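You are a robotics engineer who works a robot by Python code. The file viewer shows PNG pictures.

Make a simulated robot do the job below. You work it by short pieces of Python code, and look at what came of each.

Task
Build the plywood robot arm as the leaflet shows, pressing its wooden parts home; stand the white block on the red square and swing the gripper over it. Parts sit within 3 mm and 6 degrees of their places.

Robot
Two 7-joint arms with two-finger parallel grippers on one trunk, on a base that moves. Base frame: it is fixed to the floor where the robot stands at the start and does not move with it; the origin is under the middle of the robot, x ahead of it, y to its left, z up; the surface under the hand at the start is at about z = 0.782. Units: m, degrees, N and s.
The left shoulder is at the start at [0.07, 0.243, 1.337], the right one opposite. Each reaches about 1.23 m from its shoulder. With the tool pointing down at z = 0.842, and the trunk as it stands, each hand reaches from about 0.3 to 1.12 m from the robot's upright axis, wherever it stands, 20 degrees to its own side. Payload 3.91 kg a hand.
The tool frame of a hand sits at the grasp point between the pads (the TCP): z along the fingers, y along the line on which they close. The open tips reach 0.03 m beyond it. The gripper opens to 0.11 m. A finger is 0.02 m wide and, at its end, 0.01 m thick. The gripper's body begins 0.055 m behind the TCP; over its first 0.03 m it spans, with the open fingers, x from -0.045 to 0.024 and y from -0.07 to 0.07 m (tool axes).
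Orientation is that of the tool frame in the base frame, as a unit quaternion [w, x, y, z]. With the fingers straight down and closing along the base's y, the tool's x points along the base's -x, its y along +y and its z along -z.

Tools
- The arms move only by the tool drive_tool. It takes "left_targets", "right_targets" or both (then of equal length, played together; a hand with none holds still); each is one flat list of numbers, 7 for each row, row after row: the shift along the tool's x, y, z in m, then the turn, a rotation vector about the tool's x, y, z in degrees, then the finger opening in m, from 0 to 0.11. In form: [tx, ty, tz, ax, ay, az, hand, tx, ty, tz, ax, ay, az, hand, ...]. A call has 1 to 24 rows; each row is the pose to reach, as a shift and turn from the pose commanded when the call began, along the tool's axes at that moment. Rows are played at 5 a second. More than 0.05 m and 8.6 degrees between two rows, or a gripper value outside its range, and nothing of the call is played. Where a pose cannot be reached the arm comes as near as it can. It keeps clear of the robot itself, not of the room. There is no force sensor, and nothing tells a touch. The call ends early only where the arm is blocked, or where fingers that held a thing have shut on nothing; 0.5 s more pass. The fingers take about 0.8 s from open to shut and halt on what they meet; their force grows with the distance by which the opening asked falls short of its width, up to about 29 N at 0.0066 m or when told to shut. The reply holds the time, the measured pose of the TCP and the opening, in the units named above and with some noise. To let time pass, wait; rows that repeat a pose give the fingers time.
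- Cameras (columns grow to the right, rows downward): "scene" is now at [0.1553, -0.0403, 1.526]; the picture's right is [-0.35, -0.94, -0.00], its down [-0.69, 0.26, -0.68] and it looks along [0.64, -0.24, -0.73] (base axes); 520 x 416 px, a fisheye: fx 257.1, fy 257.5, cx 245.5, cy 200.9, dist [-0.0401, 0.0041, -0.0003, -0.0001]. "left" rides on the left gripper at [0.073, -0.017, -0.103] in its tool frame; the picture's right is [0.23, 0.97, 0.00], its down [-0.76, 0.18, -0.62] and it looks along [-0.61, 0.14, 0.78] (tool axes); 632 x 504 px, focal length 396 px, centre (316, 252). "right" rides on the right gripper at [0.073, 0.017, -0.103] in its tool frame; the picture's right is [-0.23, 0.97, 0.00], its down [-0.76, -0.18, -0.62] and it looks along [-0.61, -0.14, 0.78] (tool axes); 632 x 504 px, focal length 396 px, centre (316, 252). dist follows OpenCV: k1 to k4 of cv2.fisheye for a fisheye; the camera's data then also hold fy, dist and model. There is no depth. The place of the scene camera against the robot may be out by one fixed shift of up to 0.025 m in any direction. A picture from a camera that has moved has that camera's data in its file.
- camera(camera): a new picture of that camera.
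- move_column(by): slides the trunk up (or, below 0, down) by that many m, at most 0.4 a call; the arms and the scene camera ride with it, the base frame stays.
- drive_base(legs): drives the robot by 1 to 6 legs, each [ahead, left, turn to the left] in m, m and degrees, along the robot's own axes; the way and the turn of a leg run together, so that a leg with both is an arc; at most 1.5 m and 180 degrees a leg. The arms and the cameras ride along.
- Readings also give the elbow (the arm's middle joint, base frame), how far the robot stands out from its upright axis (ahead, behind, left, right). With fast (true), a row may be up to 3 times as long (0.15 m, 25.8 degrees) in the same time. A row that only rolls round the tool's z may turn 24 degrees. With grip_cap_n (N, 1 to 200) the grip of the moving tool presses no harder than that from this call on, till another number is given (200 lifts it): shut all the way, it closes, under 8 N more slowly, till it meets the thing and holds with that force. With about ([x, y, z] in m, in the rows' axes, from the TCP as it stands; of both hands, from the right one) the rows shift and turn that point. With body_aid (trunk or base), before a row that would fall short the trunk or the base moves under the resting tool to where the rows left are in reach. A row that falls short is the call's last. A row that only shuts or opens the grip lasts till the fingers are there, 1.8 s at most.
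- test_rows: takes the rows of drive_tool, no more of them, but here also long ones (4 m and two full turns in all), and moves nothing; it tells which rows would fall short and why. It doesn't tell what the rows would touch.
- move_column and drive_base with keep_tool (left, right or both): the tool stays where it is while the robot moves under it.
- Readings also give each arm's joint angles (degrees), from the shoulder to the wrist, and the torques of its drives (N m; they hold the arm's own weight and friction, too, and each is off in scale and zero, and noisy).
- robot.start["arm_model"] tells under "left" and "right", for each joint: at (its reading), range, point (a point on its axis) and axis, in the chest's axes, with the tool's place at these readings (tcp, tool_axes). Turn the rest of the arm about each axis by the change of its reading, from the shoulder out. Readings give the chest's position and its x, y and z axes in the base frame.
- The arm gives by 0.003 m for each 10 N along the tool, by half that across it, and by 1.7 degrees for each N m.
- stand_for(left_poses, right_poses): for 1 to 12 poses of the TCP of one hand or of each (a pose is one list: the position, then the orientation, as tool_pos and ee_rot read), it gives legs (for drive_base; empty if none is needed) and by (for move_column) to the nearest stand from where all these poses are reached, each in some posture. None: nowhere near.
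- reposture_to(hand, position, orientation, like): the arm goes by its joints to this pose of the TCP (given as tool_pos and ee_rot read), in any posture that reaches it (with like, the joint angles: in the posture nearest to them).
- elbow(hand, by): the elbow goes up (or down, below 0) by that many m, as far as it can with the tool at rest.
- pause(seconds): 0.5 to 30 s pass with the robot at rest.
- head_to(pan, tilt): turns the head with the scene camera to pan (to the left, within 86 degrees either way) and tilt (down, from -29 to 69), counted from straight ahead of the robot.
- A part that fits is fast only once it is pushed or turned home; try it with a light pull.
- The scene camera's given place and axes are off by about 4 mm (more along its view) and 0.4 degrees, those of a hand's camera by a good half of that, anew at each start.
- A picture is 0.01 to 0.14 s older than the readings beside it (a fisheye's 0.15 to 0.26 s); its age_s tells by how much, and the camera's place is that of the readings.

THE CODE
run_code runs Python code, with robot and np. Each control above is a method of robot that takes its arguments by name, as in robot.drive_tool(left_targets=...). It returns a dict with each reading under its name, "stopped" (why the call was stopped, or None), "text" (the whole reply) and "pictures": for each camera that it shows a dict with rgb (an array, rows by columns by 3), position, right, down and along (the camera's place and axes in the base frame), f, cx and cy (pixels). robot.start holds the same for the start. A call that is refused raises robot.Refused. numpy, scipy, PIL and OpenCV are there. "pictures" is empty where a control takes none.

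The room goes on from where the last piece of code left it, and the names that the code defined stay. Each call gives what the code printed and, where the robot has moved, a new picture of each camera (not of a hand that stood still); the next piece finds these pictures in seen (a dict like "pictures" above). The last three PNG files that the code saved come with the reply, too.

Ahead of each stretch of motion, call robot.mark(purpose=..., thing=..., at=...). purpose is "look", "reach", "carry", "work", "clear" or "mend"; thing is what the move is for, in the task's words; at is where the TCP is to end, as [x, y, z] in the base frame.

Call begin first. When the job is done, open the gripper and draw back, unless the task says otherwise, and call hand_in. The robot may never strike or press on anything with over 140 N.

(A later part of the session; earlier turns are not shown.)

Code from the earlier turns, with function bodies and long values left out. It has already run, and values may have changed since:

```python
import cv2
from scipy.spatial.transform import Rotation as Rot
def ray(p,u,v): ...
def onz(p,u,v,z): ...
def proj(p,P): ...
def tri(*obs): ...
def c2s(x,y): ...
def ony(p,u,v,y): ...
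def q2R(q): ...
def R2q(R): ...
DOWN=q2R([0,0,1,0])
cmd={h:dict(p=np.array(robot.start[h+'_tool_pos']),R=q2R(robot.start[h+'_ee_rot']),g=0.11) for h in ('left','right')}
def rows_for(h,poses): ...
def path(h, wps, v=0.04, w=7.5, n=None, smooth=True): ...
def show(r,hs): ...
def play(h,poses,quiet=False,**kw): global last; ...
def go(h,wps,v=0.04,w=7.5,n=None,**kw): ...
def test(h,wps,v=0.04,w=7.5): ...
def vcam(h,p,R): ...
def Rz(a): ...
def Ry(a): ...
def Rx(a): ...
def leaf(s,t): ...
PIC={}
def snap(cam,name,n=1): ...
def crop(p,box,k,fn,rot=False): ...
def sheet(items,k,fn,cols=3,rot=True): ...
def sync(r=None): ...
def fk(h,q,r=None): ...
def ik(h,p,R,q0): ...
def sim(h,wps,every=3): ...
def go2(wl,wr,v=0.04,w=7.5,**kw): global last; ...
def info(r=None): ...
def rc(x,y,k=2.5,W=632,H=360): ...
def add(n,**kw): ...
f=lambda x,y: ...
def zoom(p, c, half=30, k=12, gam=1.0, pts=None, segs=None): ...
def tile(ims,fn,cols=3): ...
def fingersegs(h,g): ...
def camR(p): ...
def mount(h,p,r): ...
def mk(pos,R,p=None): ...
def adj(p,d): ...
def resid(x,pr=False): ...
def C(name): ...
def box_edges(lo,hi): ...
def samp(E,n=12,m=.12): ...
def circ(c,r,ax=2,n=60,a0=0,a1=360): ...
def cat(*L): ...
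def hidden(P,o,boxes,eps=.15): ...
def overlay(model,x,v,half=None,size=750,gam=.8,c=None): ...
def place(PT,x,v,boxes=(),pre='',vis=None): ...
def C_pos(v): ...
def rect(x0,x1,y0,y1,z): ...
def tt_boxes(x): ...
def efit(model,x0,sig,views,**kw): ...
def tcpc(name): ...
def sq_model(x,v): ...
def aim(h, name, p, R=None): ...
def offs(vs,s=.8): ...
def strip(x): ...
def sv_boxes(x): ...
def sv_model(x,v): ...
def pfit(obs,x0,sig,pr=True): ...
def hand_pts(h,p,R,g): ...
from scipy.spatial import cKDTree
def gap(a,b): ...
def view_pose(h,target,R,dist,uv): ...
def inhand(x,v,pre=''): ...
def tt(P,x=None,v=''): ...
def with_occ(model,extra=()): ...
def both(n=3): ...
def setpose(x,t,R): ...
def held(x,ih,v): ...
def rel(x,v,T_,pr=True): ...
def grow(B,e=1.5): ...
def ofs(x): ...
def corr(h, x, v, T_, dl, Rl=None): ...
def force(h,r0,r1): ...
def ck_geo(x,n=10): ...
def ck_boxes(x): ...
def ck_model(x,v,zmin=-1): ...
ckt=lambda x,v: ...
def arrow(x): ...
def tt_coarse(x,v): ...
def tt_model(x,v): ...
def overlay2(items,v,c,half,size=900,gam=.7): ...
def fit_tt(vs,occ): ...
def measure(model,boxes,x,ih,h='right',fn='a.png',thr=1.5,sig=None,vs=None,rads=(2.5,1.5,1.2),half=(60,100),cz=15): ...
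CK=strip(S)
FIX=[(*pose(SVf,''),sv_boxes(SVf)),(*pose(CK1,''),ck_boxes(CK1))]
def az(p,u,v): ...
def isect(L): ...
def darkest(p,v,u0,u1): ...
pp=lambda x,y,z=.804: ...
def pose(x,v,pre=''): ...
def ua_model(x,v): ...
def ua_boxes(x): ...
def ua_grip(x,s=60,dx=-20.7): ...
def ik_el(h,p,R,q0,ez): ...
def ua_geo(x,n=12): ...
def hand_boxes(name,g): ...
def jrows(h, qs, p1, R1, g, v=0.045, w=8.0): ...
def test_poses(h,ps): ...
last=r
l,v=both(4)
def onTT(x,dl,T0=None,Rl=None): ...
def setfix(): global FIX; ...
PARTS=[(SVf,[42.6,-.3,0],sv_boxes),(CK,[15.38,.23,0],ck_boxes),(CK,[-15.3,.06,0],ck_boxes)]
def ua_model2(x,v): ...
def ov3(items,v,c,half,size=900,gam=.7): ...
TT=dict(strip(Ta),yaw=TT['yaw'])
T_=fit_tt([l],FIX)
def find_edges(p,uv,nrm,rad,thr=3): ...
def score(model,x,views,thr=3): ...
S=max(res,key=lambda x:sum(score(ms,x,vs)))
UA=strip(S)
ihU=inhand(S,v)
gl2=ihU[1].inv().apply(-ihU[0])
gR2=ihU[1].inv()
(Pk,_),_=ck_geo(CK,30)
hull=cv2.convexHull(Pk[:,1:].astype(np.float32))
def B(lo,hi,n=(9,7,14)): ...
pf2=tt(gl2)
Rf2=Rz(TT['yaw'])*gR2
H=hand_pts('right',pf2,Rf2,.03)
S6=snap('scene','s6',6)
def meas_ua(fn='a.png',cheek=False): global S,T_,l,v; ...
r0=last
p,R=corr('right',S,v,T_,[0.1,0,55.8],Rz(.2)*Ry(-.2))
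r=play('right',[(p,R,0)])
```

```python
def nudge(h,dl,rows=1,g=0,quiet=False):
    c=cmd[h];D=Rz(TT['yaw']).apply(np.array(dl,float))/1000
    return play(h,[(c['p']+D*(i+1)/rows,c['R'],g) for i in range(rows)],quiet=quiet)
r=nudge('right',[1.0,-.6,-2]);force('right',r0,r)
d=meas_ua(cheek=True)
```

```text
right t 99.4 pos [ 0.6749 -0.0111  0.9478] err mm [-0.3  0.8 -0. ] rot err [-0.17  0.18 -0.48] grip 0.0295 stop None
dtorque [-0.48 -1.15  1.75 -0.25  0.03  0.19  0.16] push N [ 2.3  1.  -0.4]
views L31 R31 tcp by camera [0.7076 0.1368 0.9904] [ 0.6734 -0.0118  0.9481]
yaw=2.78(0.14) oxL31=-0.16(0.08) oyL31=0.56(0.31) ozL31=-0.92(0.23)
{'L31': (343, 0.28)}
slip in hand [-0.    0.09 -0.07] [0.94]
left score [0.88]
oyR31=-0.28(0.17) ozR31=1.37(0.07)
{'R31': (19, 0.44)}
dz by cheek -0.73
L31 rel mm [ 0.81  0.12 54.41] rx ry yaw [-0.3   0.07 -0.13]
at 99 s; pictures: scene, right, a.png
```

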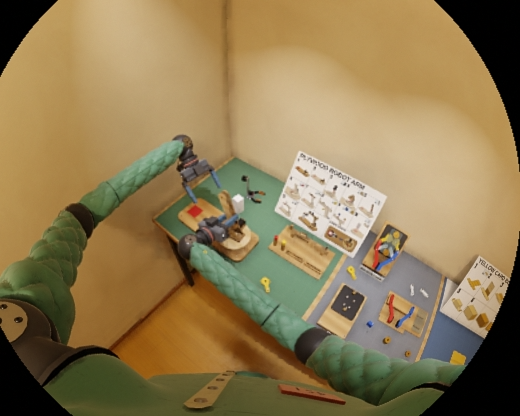

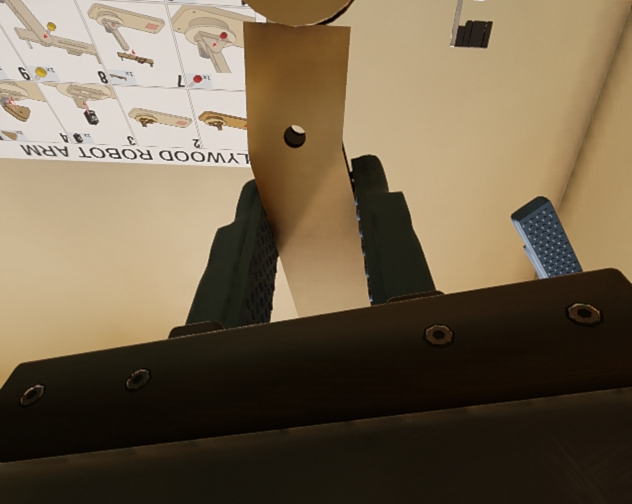

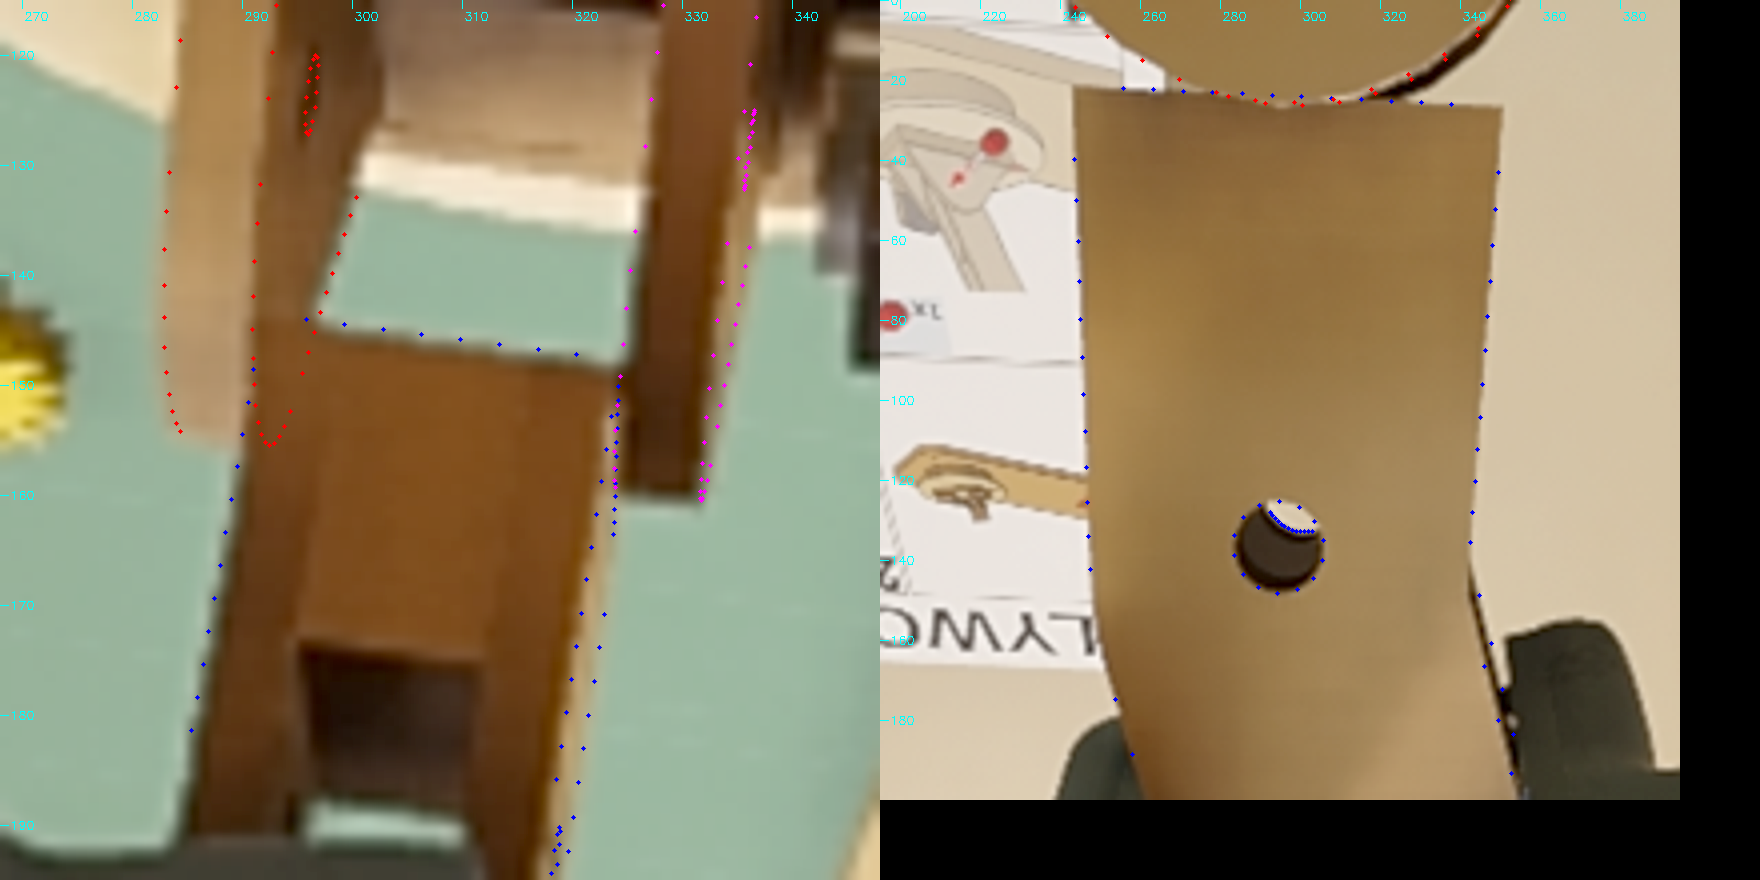

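```python
def steps(h,dls,g=0,quiet=False):
    c=cmd[h];return play(h,[(c['p']+Rz(TT['yaw']).apply(np.array(dl,float))/1000,c['R'],g) for dl in dls],quiet=quiet)
r=steps('right',[[-.6,0,0],[-.6,0,-1],[-.6,0,-2.8]]);force('right',r0,r)
d=meas_ua(cheek=True)
```

```text
right t 100.4 pos [ 0.6735 -0.0123  0.9443] err mm [-1.1 -0.4 -0.7] rot err [-0.17  0.18 -0.48] grip 0.0295 stop None
dtorque [-0.42  0.58 -0.4  -0.4   0.07  0.06  0.03] push N [-0.1  0.3 -0.5]
views L32 R32 tcp by camera [0.7077 0.1368 0.9904] [ 0.6719 -0.0126  0.9427]
yaw=2.77(0.14) oxL32=-0.15(0.08) oyL32=0.67(0.31) ozL32=-0.82(0.23)
{'L32': (341, 0.27)}
slip in hand [ 0.04  0.12 -0.15] [1.0]
left score [0.85]
oyR32=-0.30(0.13) ozR32=-0.67(0.06)
{'R32': (23, 0.26)}
dz by cheek -0.85
L32 rel mm [-0.56 -0.55 51.05] rx ry yaw [-0.21  0.13 -0.08]
at 100 s; pictures: scene, right, a.png
```

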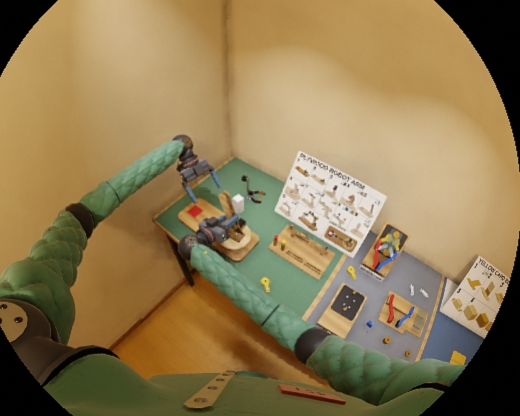

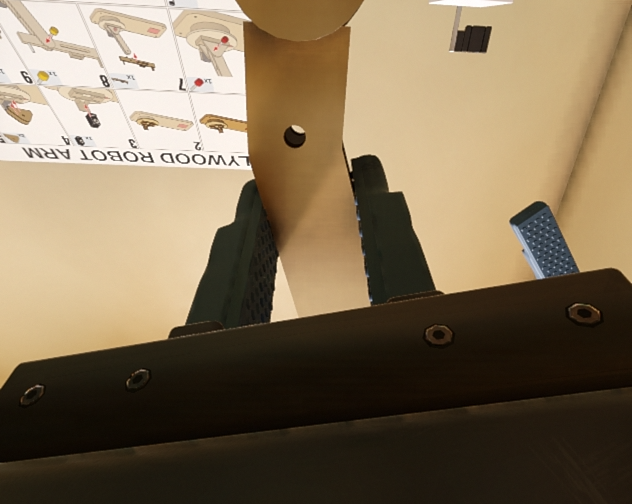

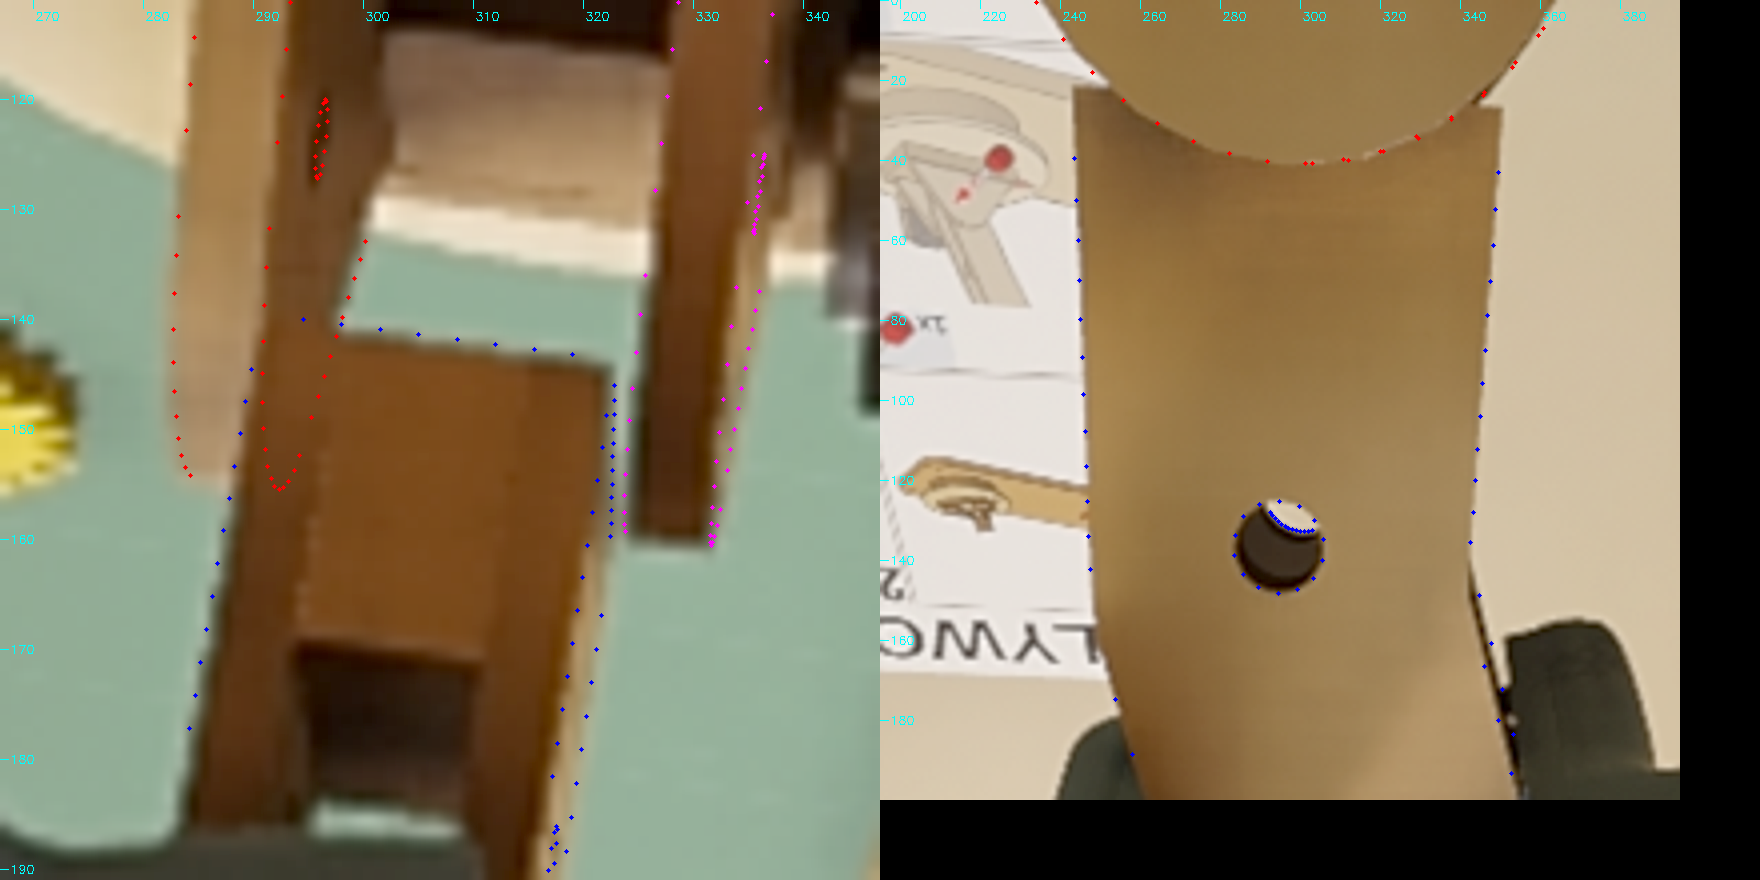

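```python
r=steps('right',[[.5,.4,-z] for z in(3,9,17,25,32,36.5)]);force('right',r0,r)
d=meas_ua(cheek=True)
```

```text
right t 102.1 pos [ 0.6739 -0.0117  0.9099] err mm [-1.2 -0.2  1.4] rot err [-0.23  0.22 -0.23] grip 0.0295 stop None
dtorque [-1.91 -1.46 -0.5   0.8   0.    0.03  0.15] push N [-2.1  0.1  0.4]
views L33 R33 tcp by camera [0.7077 0.1366 0.9905] [ 0.673  -0.0119  0.9067]
yaw=2.68(0.15) oxL33=-0.21(0.08) oyL33=0.65(0.32) ozL33=-0.85(0.25)
{'L33': (291, 0.27)}
slip in hand [ 0.08  0.08 -0.19] [0.92]
left score [0.93]
oyR33=-0.84(0.08) ozR33=-1.06(0.08)
{'R33': (41, 0.45)}
dz by cheek -0.79
L33 rel mm [ 0.34  0.67 15.35] rx ry yaw [-0.24  0.16  0.06]
at 102 s; pictures: scene, right, a.png
```

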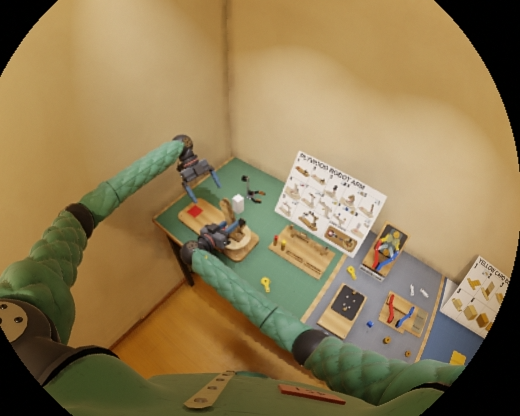

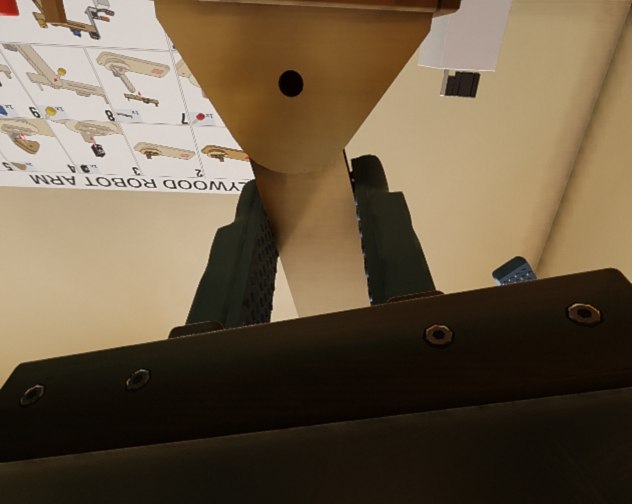

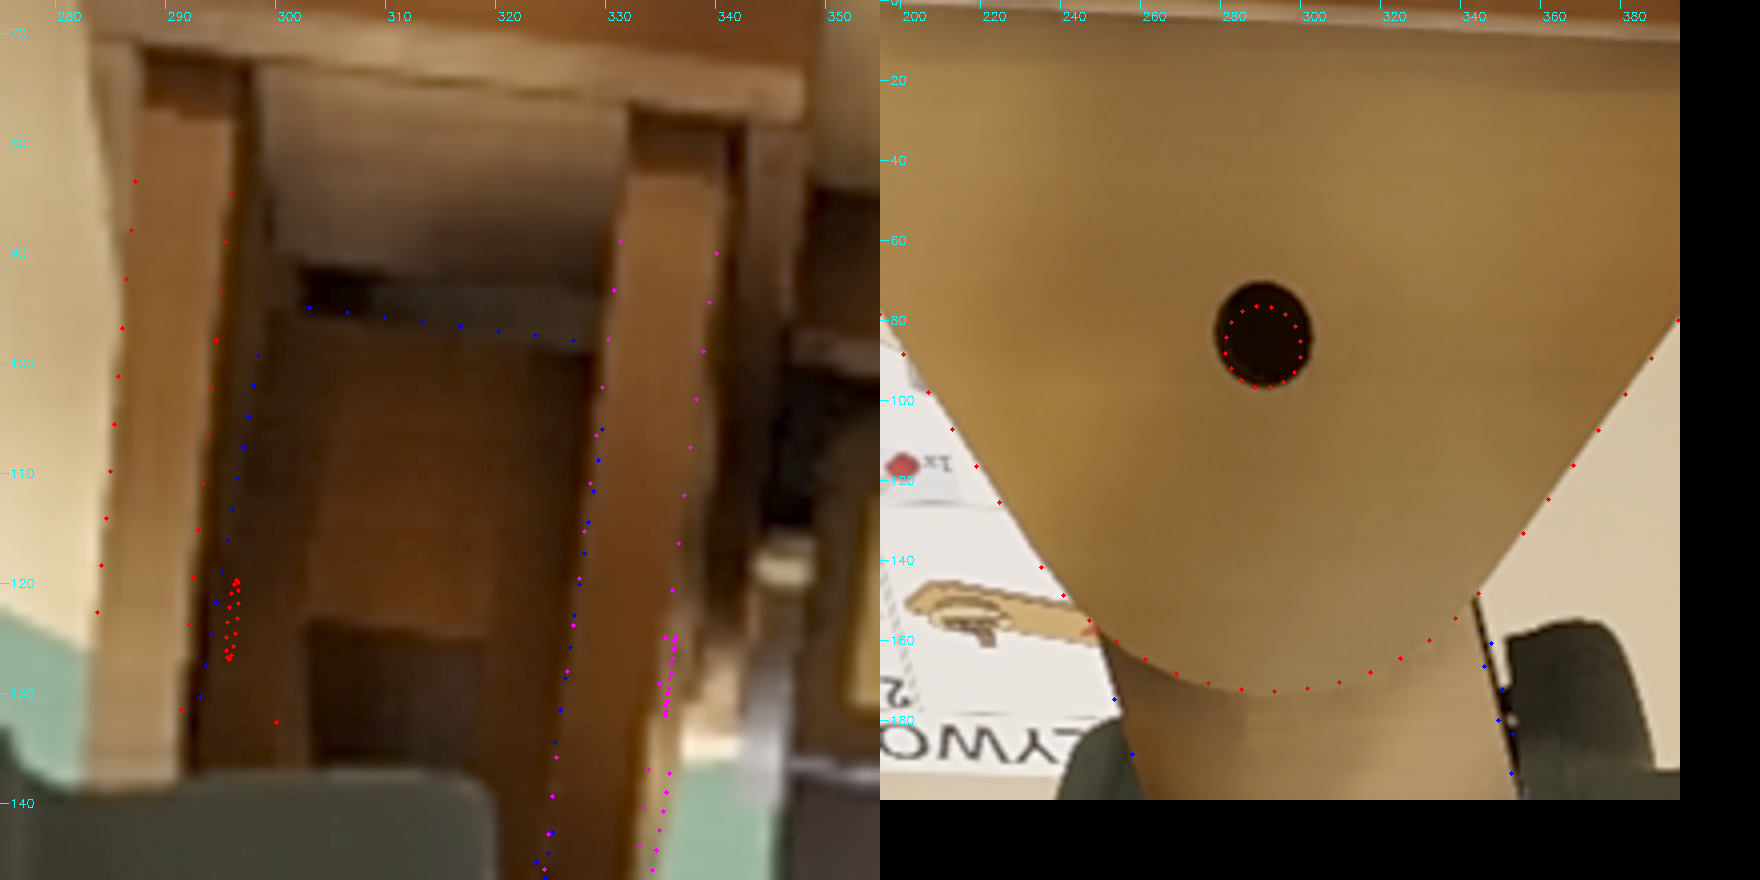

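```python
mk_=with_occ(lambda x,u:ck_model(x,u,17))
K=efit(mk_,dict(onTT(dict(CK,rh=3.5,zc=35),[-15.3,.06,0]),**ofs(T_)),{'oy'+v:3,'oz'+v:1,'rh':.5,'zc':1,'r':1,'s':1,'rx':.3},[v],rads=(3,1.5),thr=1.5);print('y now',d[1]-(K['oy'+v]-T_['oy'+v]))
CK.update({k:K[k] for k in('rh','zc','r','s')})
r=steps('right',[[-.1,-.6,-1.5],[-.1,-.6,-3],[-.1,-.6,-5],[-.1,-.6,-6.5]]);force('right',r0,r)
d=meas_ua(cheek=True)
```

```text
oyR33=-0.80(0.09) ozR33=-1.82(0.07) rh=3.44(0.05) zc=35.87(0.34) r=19.40(0.26) s=16.67(0.22) rx=0.02(0.19)
{'R33': (51, 0.06)}
y now 0.6346933144258337
right t 103.1 pos [ 0.6739 -0.0126  0.903 ] err mm [-1.1 -0.5  1. ] rot err [-0.13  0.14 -0.15] grip 0.0295 stop None
dtorque [-0.45 -1.18  0.1   2.2   0.05 -0.09  0.15] push N [-1.7 -0.4  1. ]
views L34 R34 tcp by camera [0.7076 0.1368 0.9904] [ 0.6734 -0.0137  0.9016]
yaw=2.65(0.14) oxL34=-0.25(0.08) oyL34=0.80(0.33) ozL34=-0.75(0.25)
{'L34': (292, 0.27)}
slip in hand [ 0.13  0.04 -0.32] [0.9]
left score [0.92]
oyR34=-2.21(0.05) ozR34=0.15(0.05)
{'R34': (52, 0.09)}
dz by cheek -0.07
L34 rel mm [0.36 0.03 8.4 ] rx ry yaw [-0.27  0.18  0.02]
at 103 s; pictures: scene, right, a.png
```

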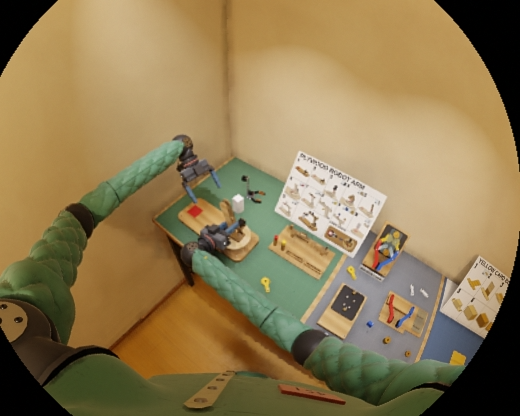

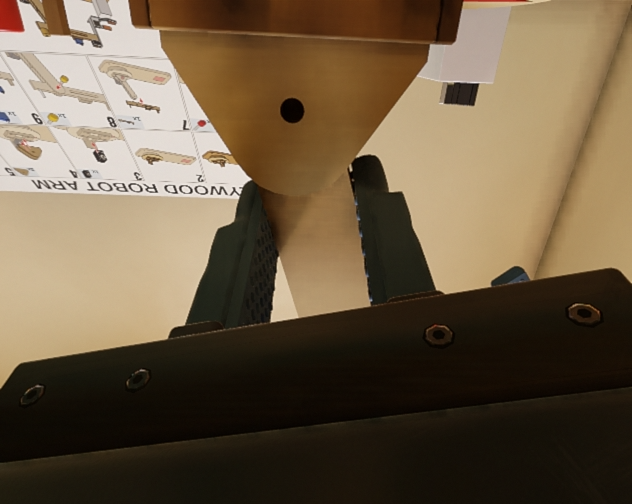

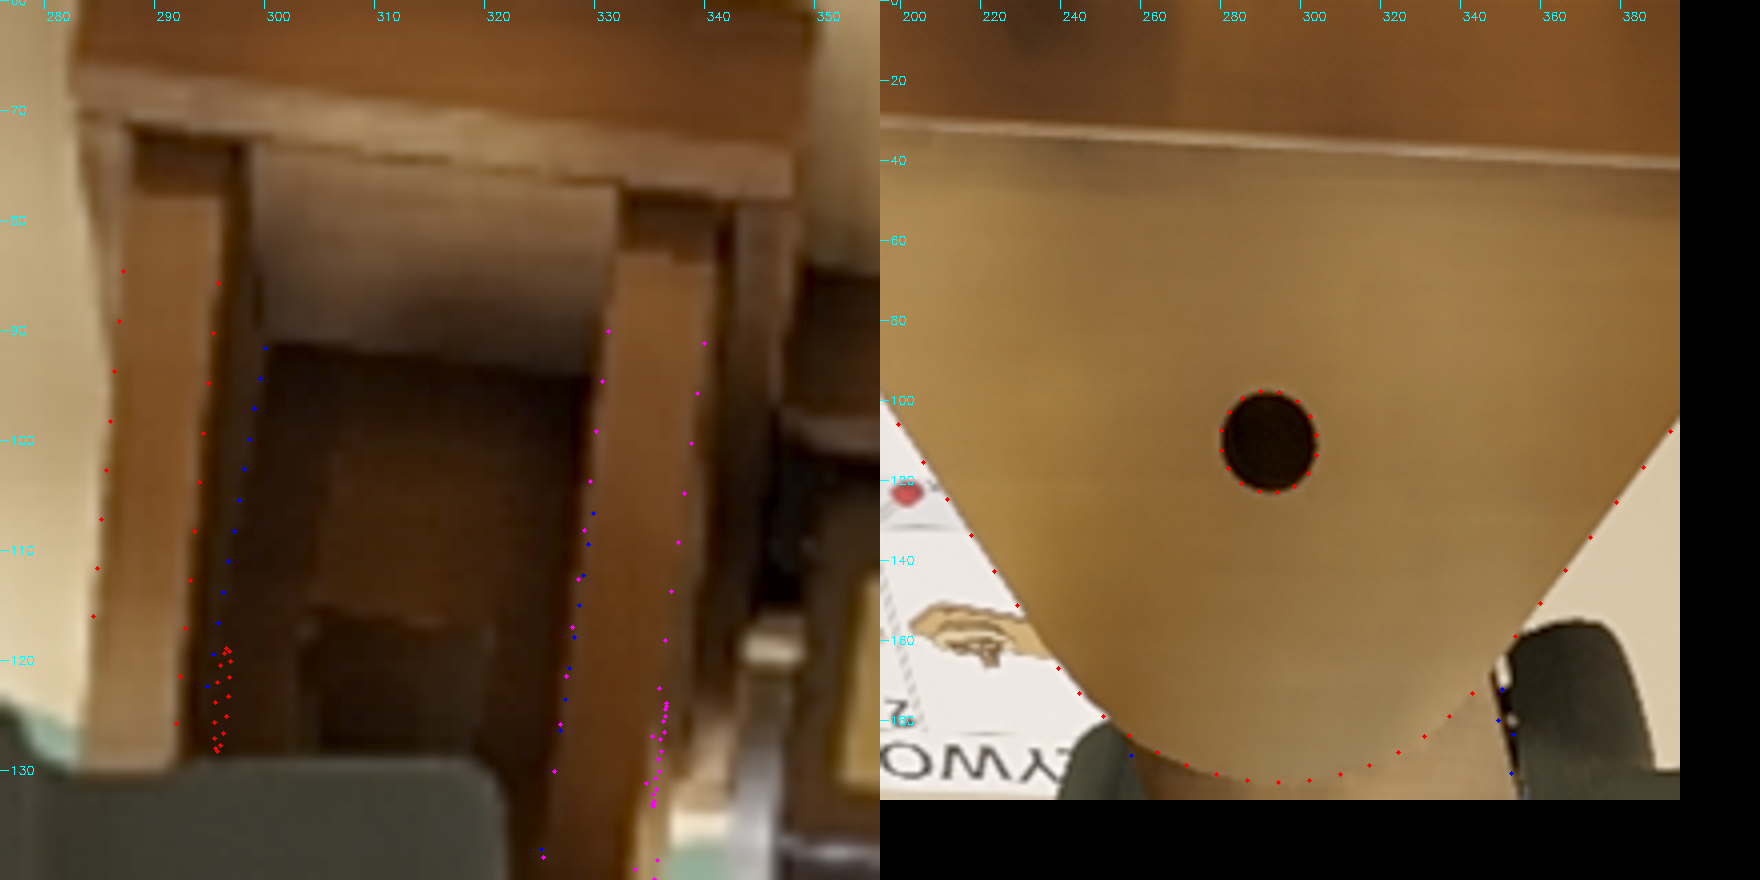

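```python
robot.mark(purpose='work',thing='wooden upper arm: press home',at=list(pf2));r0=last
r=steps('right',[[-.1,-.1,-z] for z in(3,6.5,9.5,12,12)]);force('right',r0,r)
d=meas_ua(cheek=True)
```

```text
right t 104.2 pos [ 0.6725 -0.0112  0.8943] err mm [-2.4  1.   4.3] rot err [-0.24  0.04 -0.37] grip 0.0295 stop None
dtorque [-6.17  3.33 -0.73 -6.07  2.56  0.46 -0.09] push N [  1.4   1.8 -13.5]
views L35 R35 tcp by camera [0.7078 0.1352 0.9921] [ 0.673  -0.0119  0.893 ]
yaw=2.59(0.15) oxL35=-1.22(0.09) oyL35=-0.13(0.34) ozL35=0.71(0.27)
{'L35': (253, 0.31)}
slip in hand [ 0.14  0.08 -0.35] [0.83]
left score [0.79]
oyR35=-0.20(0.05) ozR35=0.45(0.06)
{'R35': (48, 0.11)}
dz by cheek -0.47
L35 rel mm [-0.14 -0.16 -0.04] rx ry yaw [-0.4   0.1  -0.17]
at 104 s; pictures: scene, right, a.png
```

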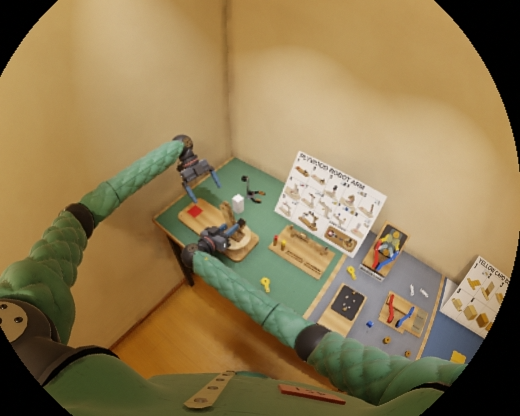

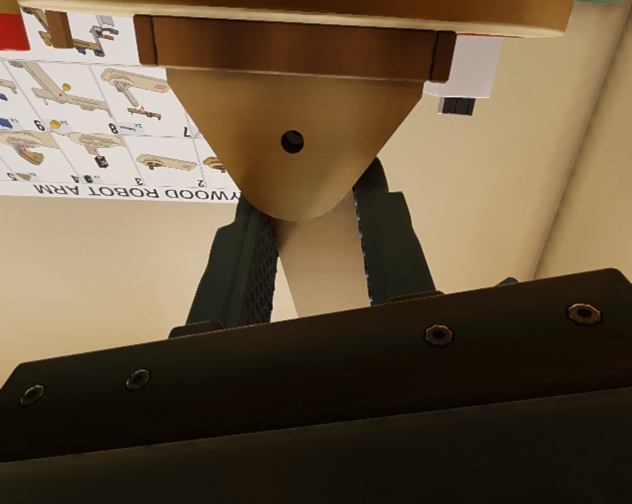

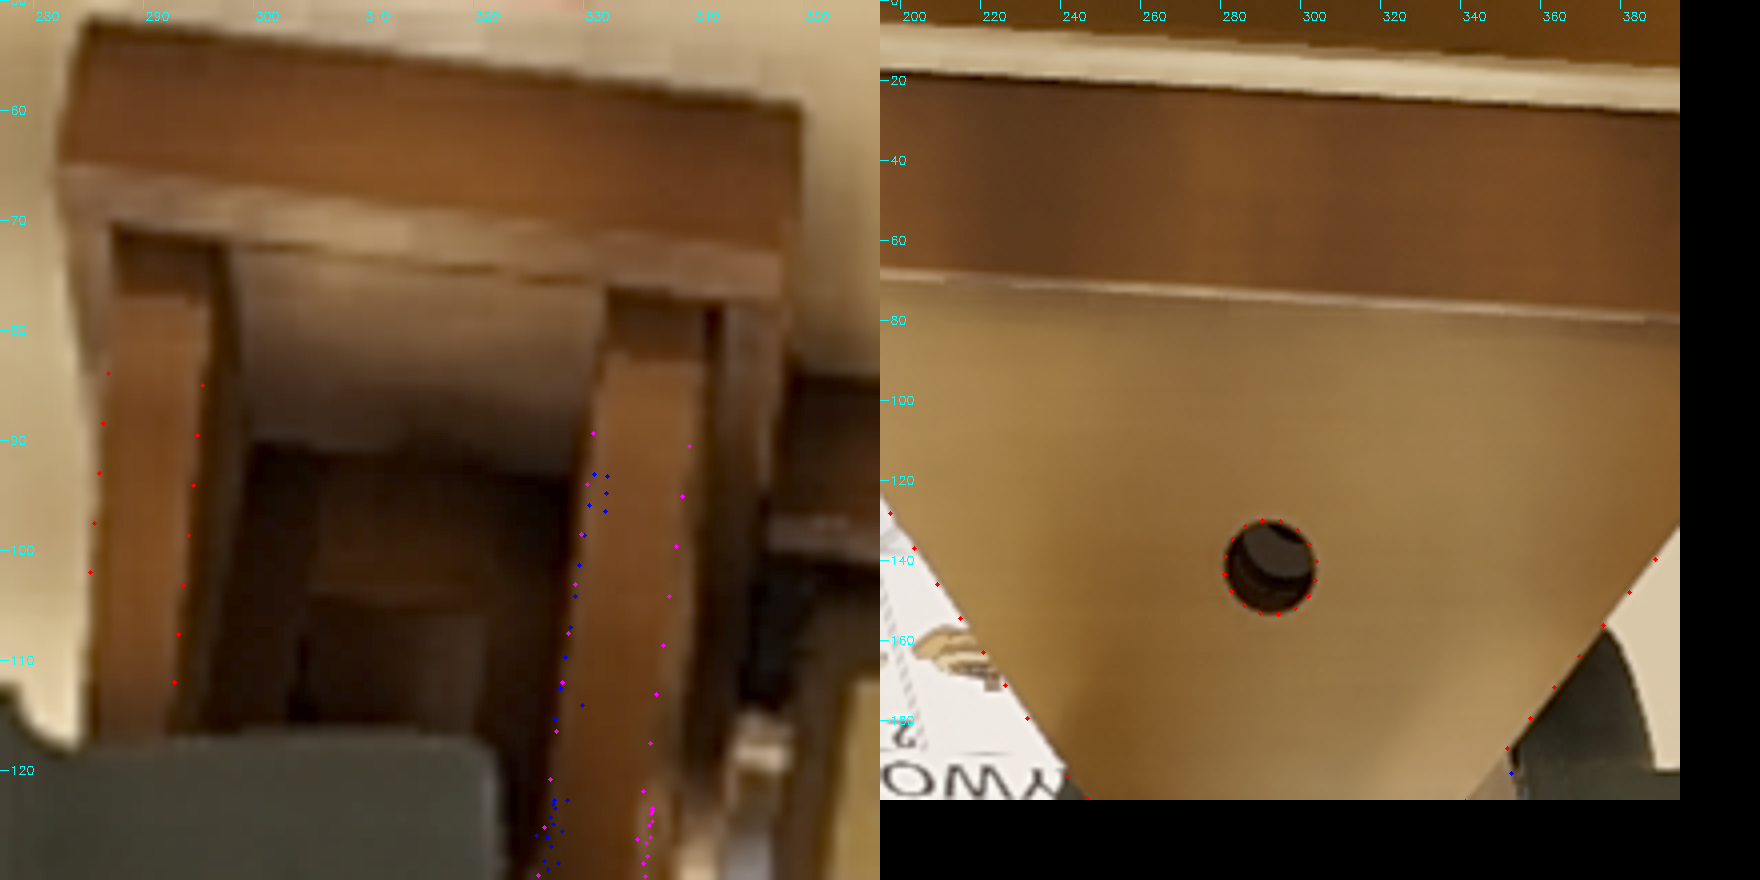

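```python
r=steps('right',[[0,0,3],[0,0,6]]);force('right',r0,r)
d=meas_ua(cheek=True)
```

```text
right t 104.9 pos [ 0.6726 -0.0113  0.8945] err mm [-2.3  0.9 -1.5] rot err [-0.38  0.29 -0.23] grip 0.0295 stop None
dtorque [ 6.79 -0.52  2.23  2.57 -2.49 -0.67  0.04] push N [ 3.1 -3.  11.5]
views L36 R36 tcp by camera [0.7079 0.1363 0.9903] [ 0.6715 -0.0125  0.8917]
yaw=2.71(0.14) oxL36=-1.01(0.09) oyL36=-0.26(0.36) ozL36=0.04(0.28)
{'L36': (255, 0.3)}
slip in hand [0.56 0.   0.05] [0.95]
left score [0.84]
oyR36=-0.77(0.05) ozR36=-0.88(0.06)
{'R36': (49, 0.11)}
dz by cheek -1.3
L36 rel mm [-0.24 -0.56  0.29] rx ry yaw [-0.53  0.18 -0.14]
at 105 s; pictures: scene, a.png
```

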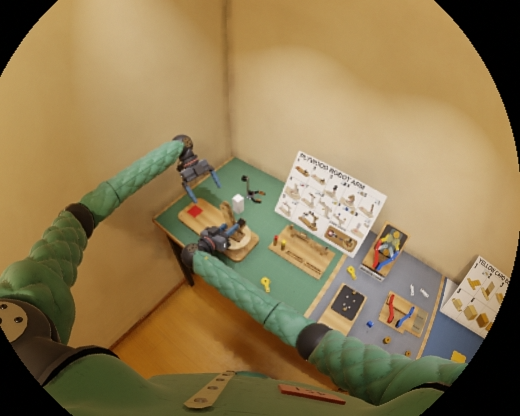

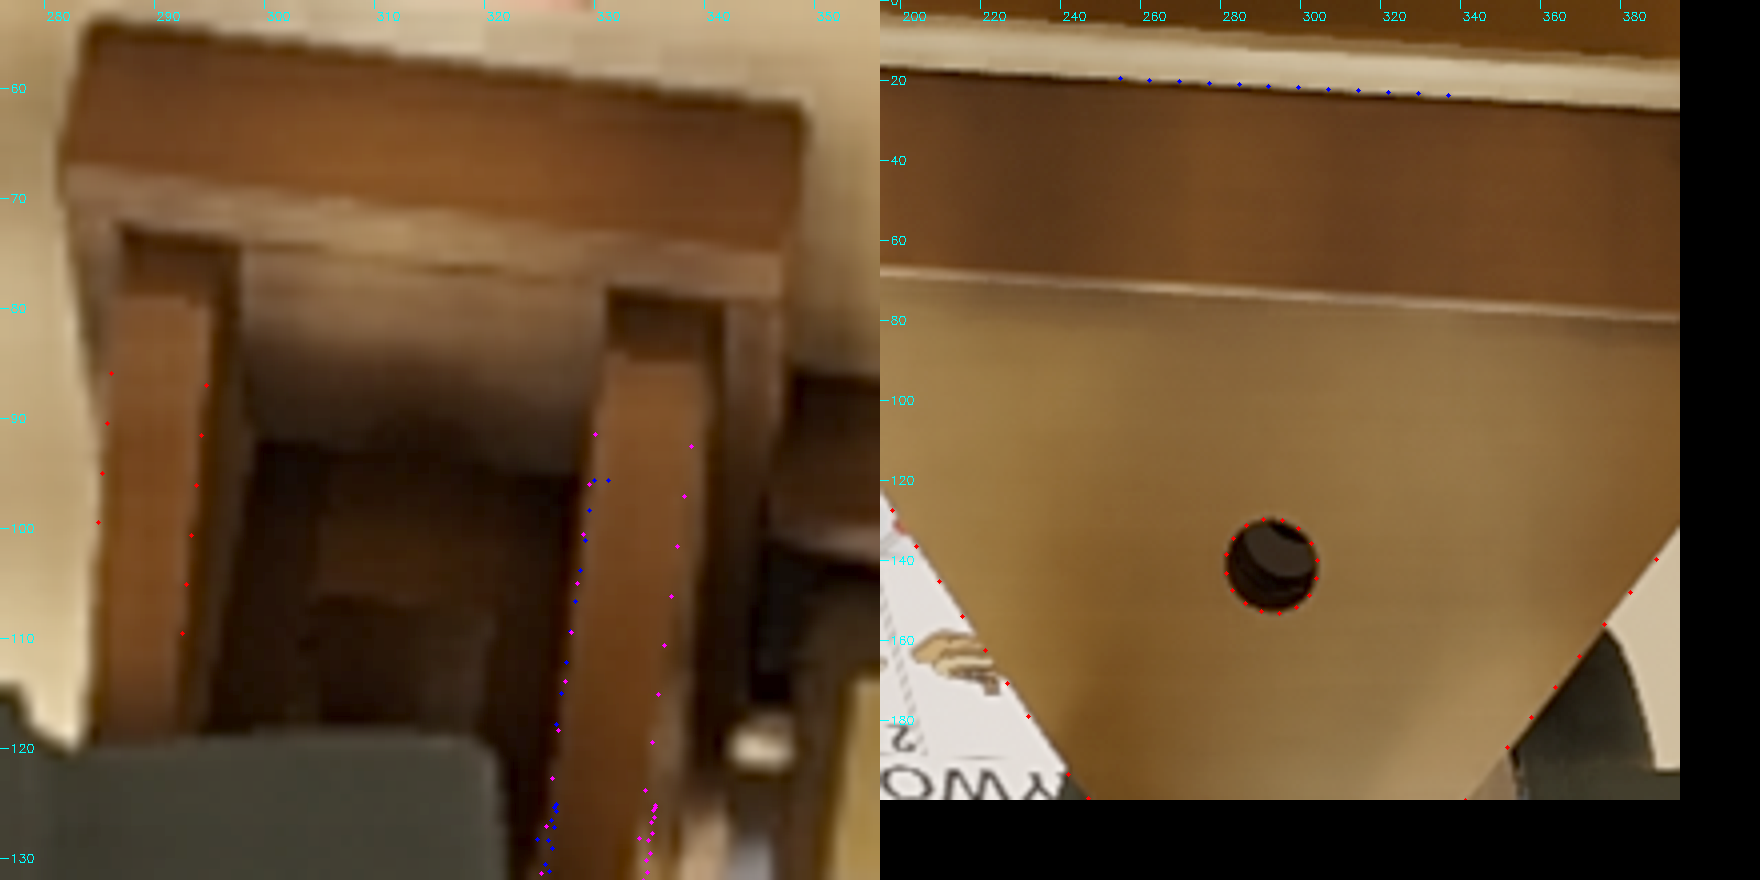

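```python
c=cmd['right'];ctr=tt([0,0,0]);pa=tt(gl2);ps=[]
robot.mark(purpose='work',thing='turntable: turn its arrow back to the red square',at=list(pa))
for f_ in(0,.35,.7,1):
    Rr=Rz((-1.45-TT['yaw'])*f_);ps.append((c['p']+[0,0,-.0022]+Rr.apply(pa-ctr)-(pa-ctr),Rr*c['R'],0))
r=play('right',ps);force('right',r0,r);TT['yaw']=-1.4
PARTS.append((UA,[-.1,-.1,0],ua_boxes));setfix()
l,v=both();T_=fit_tt([l],FIX);TT['yaw']=T_['yaw'];setfix()
def cyl(x,v,r,z0,z1,n=14,caps=(True,True)):
    t,R=pose(x,v);o=R.inv().apply(C_pos(v)*1000-t);a=np.arctan2(o[1],o[0]);b=np.arccos(min(r/np.hypot(o[0],o[1]),.999));out=[];vis=[]
    for s in(-1,1):
        q=r*np.array([np.cos(a+s*b),np.sin(a+s*b)]);out.append(samp([([*q,z0],[*q,z1])],n));vis.append(np.ones(n,bool))
    for z,sg,cp in((z0,-1,caps[0]),(z1,1,caps[1])):
        P,T=circ([0,0,z],r,2,28);out.append((P,T));vis.append(cp&((sg*(o[2]-z)>0)|(((o-P)[:,:2]*P[:,:2]).sum(1)>0)))
    return cat(*out),np.concatenate(vis)
def head_model(x,v):
    PT,vis=cyl(x,v,x['r'],0,x['h']);return place(PT,x,v,vis=vis)
vs=['R3','L8','R11','L26']
RP=efit(with_occ(head_model),dict(x=779,y=-168,z=830,r=8,h=16),dict(x=3,y=3,z=3,r=1,h=2,**offs(vs,1.2)),vs,rads=(6,4,2,1.5))
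YP=efit(with_occ(head_model),dict(x=778,y=-203,z=830,r=8,h=16),dict(x=3,y=3,z=3,r=1,h=2,**offs(vs,1.2)),vs,rads=(6,4,2,1.5))
tile([ov3([(head_model,RP),(head_model,YP)],u,proj(C(u),[.778,-.185,.835])[0],50,500) for u in vs],'a.png',4)
```

```text
right t 105.9 pos [ 0.6745 -0.0111  0.8949] err mm [-1.  -0.5  1.1] rot err [-0.15  0.21  0.23] grip 0.0295 stop None
dtorque [ 2.04 -0.45 -0.57 -1.81  0.07  0.69 -0.2 ] push N [ 2.3  3.4 -1.6]
views L37 R37 tcp by camera [0.7072 0.1349 0.9911] [ 0.6719 -0.0122  0.8928]
yaw=0.69(0.15) oxL37=-1.28(0.08) oyL37=-0.86(0.32) ozL37=-0.22(0.26)
{'L37': (250, 0.29)}
x=778.87(0.71) y=-165.97(0.88) z=833.25(0.83) r=7.82(0.06) h=15.36(0.21) oxR3=-1.73(0.70) oyR3=-0.56(1.01) ozR3=-0.86(1.03) oxL8=1.44(0.86) oyL8=0.85(1.00) ozL8=0.46(0.75) oxR11=-0.16(0.74) oyR11=0.49(0.89) ozR11=-0.50(0.80) oxL26=0.42(0.68) oyL26=-0.46(1.12) ozL26=1.43(0.78)
{'R3': (62, 0.08), 'L8': (70, 0.28), 'R11': (67, 0.28), 'L26': (70, 0.16)}
x=778.23(0.71) y=-203.49(0.95) z=831.58(0.86) r=7.70(0.07) h=15.60(0.26) oxR3=-1.71(0.70) oyR3=-0.66(1.01) ozR3=-0.73(1.10) oxL8=1.22(0.83) oyL8=0.34(1.03) ozL8=1.71(0.76) oxR11=0.14(0.75) oyR11=-0.25(0.96) ozR11=0.35(0.83) oxL26=0.39(0.68) oyL26=0.49(1.14) ozL26=-1.08(0.80)
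{'R3': (68, 0.2), 'L8': (70, 0.14), 'R11': (41, 0.19), 'L26': (52, 0.22)}
at 106 s; pictures: scene, right, a.png
```

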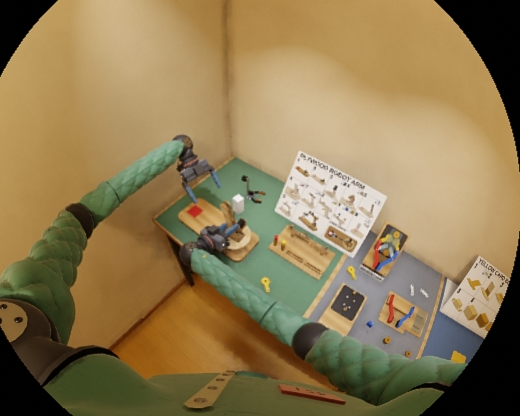

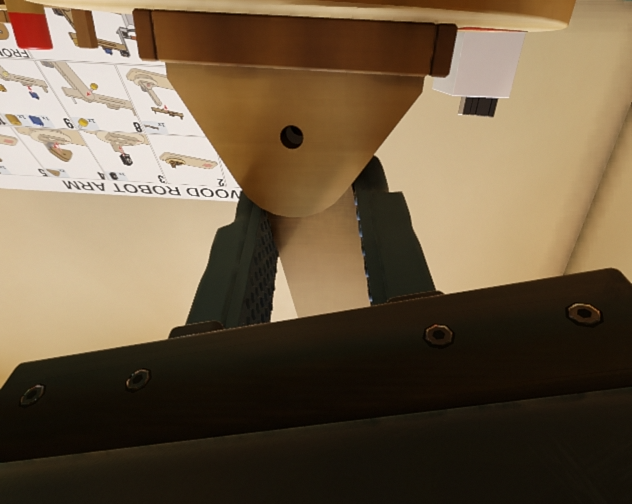

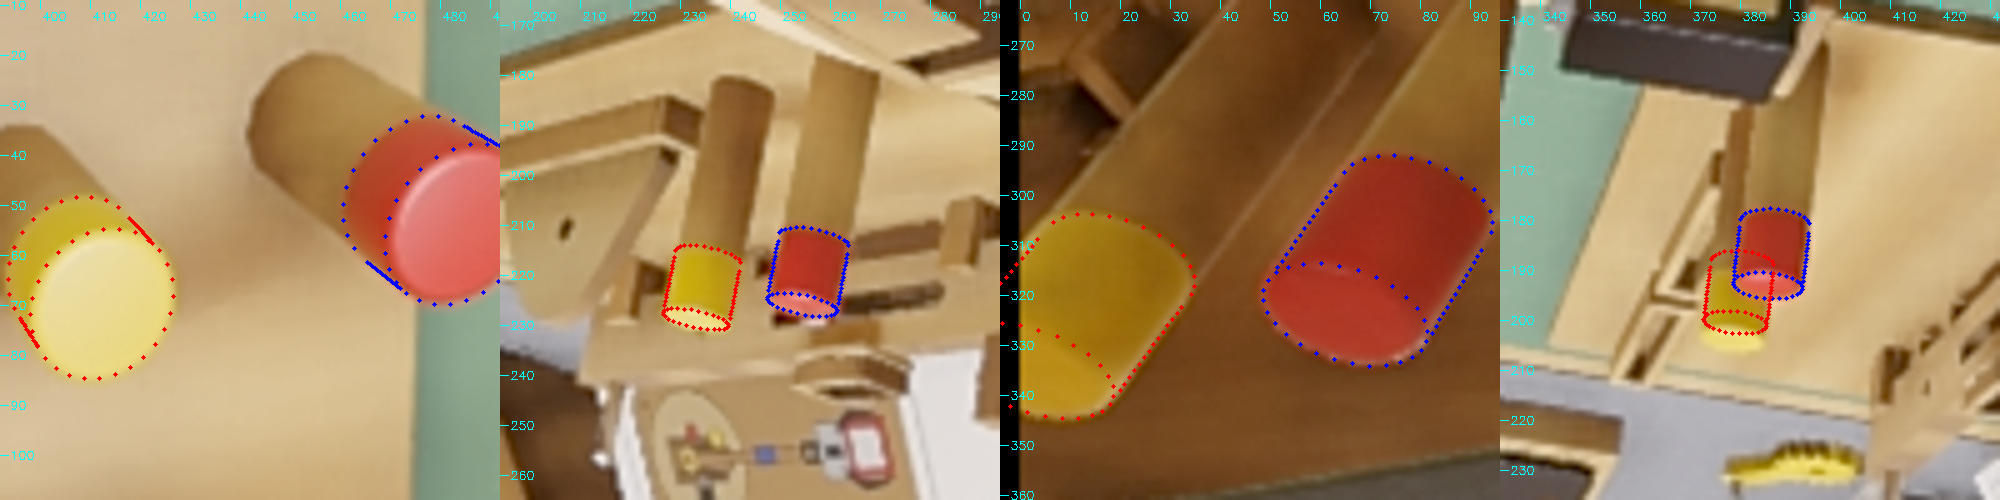

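```python
I3=Rot.identity();Z3=np.zeros(3)
ENV={'table':(Z3,I3,[([530,-2000,700],[1130,360,782])]),'board':(Z3,I3,[([612,-102,780],[780,272,799])]),'block':(Z3,I3,[([818,55,780],[860,100,865])]),
     'toygrip':(Z3,I3,[([880,0,780],[960,140,895])]),'forearm':(Z3,I3,[([850,-385,780],[872,-160,850])]),'ypin':(Z3,I3,[([770,-212,780],[786,-195,849])]),
     'leaf':(np.array([937,-270,782.]),Ry(28),[([0,-215,0],[10,215,310])]),'wall':(Z3,I3,[([1110,-2000,0],[1200,400,2000]),([-500,375,0],[1200,500,2000])]),
     'clawbase':(Z3,I3,[([575,-630,780],[770,-495,835])]),'clawtray':(Z3,I3,[([715,-900,780],[860,-690,825])])}
def envgap(P,skip=()):
    E=dict(ENV);E['disc']=(*pose(strip(TT),''),[([-69,-30,-8],[69,30,0]),([-55,-55,-8],[55,55,0]),([-30,-69,-8],[30,69,0])]+tt_boxes(TT))
    for i,f_ in enumerate(FIX): E['part%d'%i]=f_
    best=(1e9,'')
    for k,(t,R,Bs) in E.items():
        if k in skip: continue
        Q=R.inv().apply(P*1000-t)
        for lo,hi in Bs: best=min(best,(round(float(np.linalg.norm(np.maximum(0,np.maximum(np.array(lo)-Q,Q-np.array(hi))),axis=1).min())),k))
    return best
def check(h,ps,load=None,skip=(),every=1):
    o='left' if h=='right' else 'right';c=cmd[o];T=cKDTree(hand_pts(o,c['p'],c['R'],last[o+'_grip_width']));out=[]
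    for a,b,g in ps[every-1::every]:
        H=hand_pts(h,a,b,max(g,.016));s=f"{envgap(H,skip)} o{T.query(H)[0].min()*1000:.0f}"
        if load is not None: Lw=b.apply(load)+a;s+=f" load{envgap(Lw,skip)} o{T.query(Lw)[0].min()*1000:.0f}"
        out.append(s)
    print(len(ps),'rows:',' | '.join(out))
PHI=15
def pin_pick(P,yaw,depth=12.3):
    R=Rz(yaw)*DOWN*Ry(-PHI);tip=np.array([P['x'],P['y'],P['z']+16-depth])/1000
    return tip-R.apply([0,0,.0297])+Rz(yaw).apply([-.0012,0,0]),R
RP.update(x=778.5,y=-166,z=833,r=7.9,h=15.8);YP.update(x=777.8,y=-203.3,z=833,r=7.9,h=15.8)
ppk,Rpk=pin_pick(RP,90);print(ppk,Rpk.apply([0,0,1]),Rpk.inv().apply([0,0,-1]))
c=cmd['right'];p1=c['p']+c['R'].apply([0,0,-.05])+[0,0,.03]
qa,_=ik('right',p1,c['R'],last['right_joint angles']);phv=ppk+[0,0,.045]
qb,e=ik_el('right',phv,Rpk,[40,20,-60,90,55,-90,0],1.15);print(qa.round(),qb.round(),e)
W=[(c['p']+[0,0,.004],None,.044),(p1,None,.044),([.66,-.13,.96],c['R']*Rot.from_rotvec(.5*(c['R'].inv()*Rpk).as_rotvec()),.04),(phv+[-.02,0,.02],Rpk,.036),(phv,Rpk,.036)]
ps=path('right',W,v=.035);check('right',ps);test_poses('right',ps);sim('right',W,5)
```

```text
[ 0.7785 -0.1749  0.8654] [ 0.      0.2588 -0.9659] [0.2588 0.     0.9659]
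[ 22.  -9. -62.  72. -64. -94.  75.] [ 45.  28. -70.  91.  52. -71.  -5.] 1.2476926428746432e-12
18 rows: (3, 'part3') o55 | (11, 'part3') o59 | (22, 'part3') o73 | (19, 'part3') o88 | (20, 'part3') o105 | (25, 'part3') o123 | (37, 'part3') o142 | (52, 'part3') o163 | (69, 'part3') o184 | (79, 'part2') o199 | (81, 'part2') o207 | (86, 'part2') o216 | (85, 'ypin') o225 | (75, 'ypin') o235 | (66, 'ypin') o244 | (58, 'ypin') o245 | (45, 'ypin') o245 | (36, 'ypin') o245
every row is in reach
4 [ 0.6405 -0.0585  0.9441] [ 20.   2. -61.  90. -48. -86.  56.] elbow [ 0.4596 -0.584   0.9855] res 0.0
9 [ 0.6751 -0.1369  0.9555] [ 22.  16. -56. 106.  -7. -80.  26.] elbow [ 0.5413 -0.6953  1.0089] res 0.0
14 [ 0.7472 -0.1697  0.9338] [ 31.  22. -53.  97.  37. -82.  -6.] elbow [ 0.6271 -0.7123  1.0651] res 0.0
16 [ 0.7785 -0.1749  0.9104] [ 33.  22. -52.  91.  43. -81. -14.] elbow [ 0.6384 -0.7044  1.0739] res 0.0
at 106 s; pictures: scene
```

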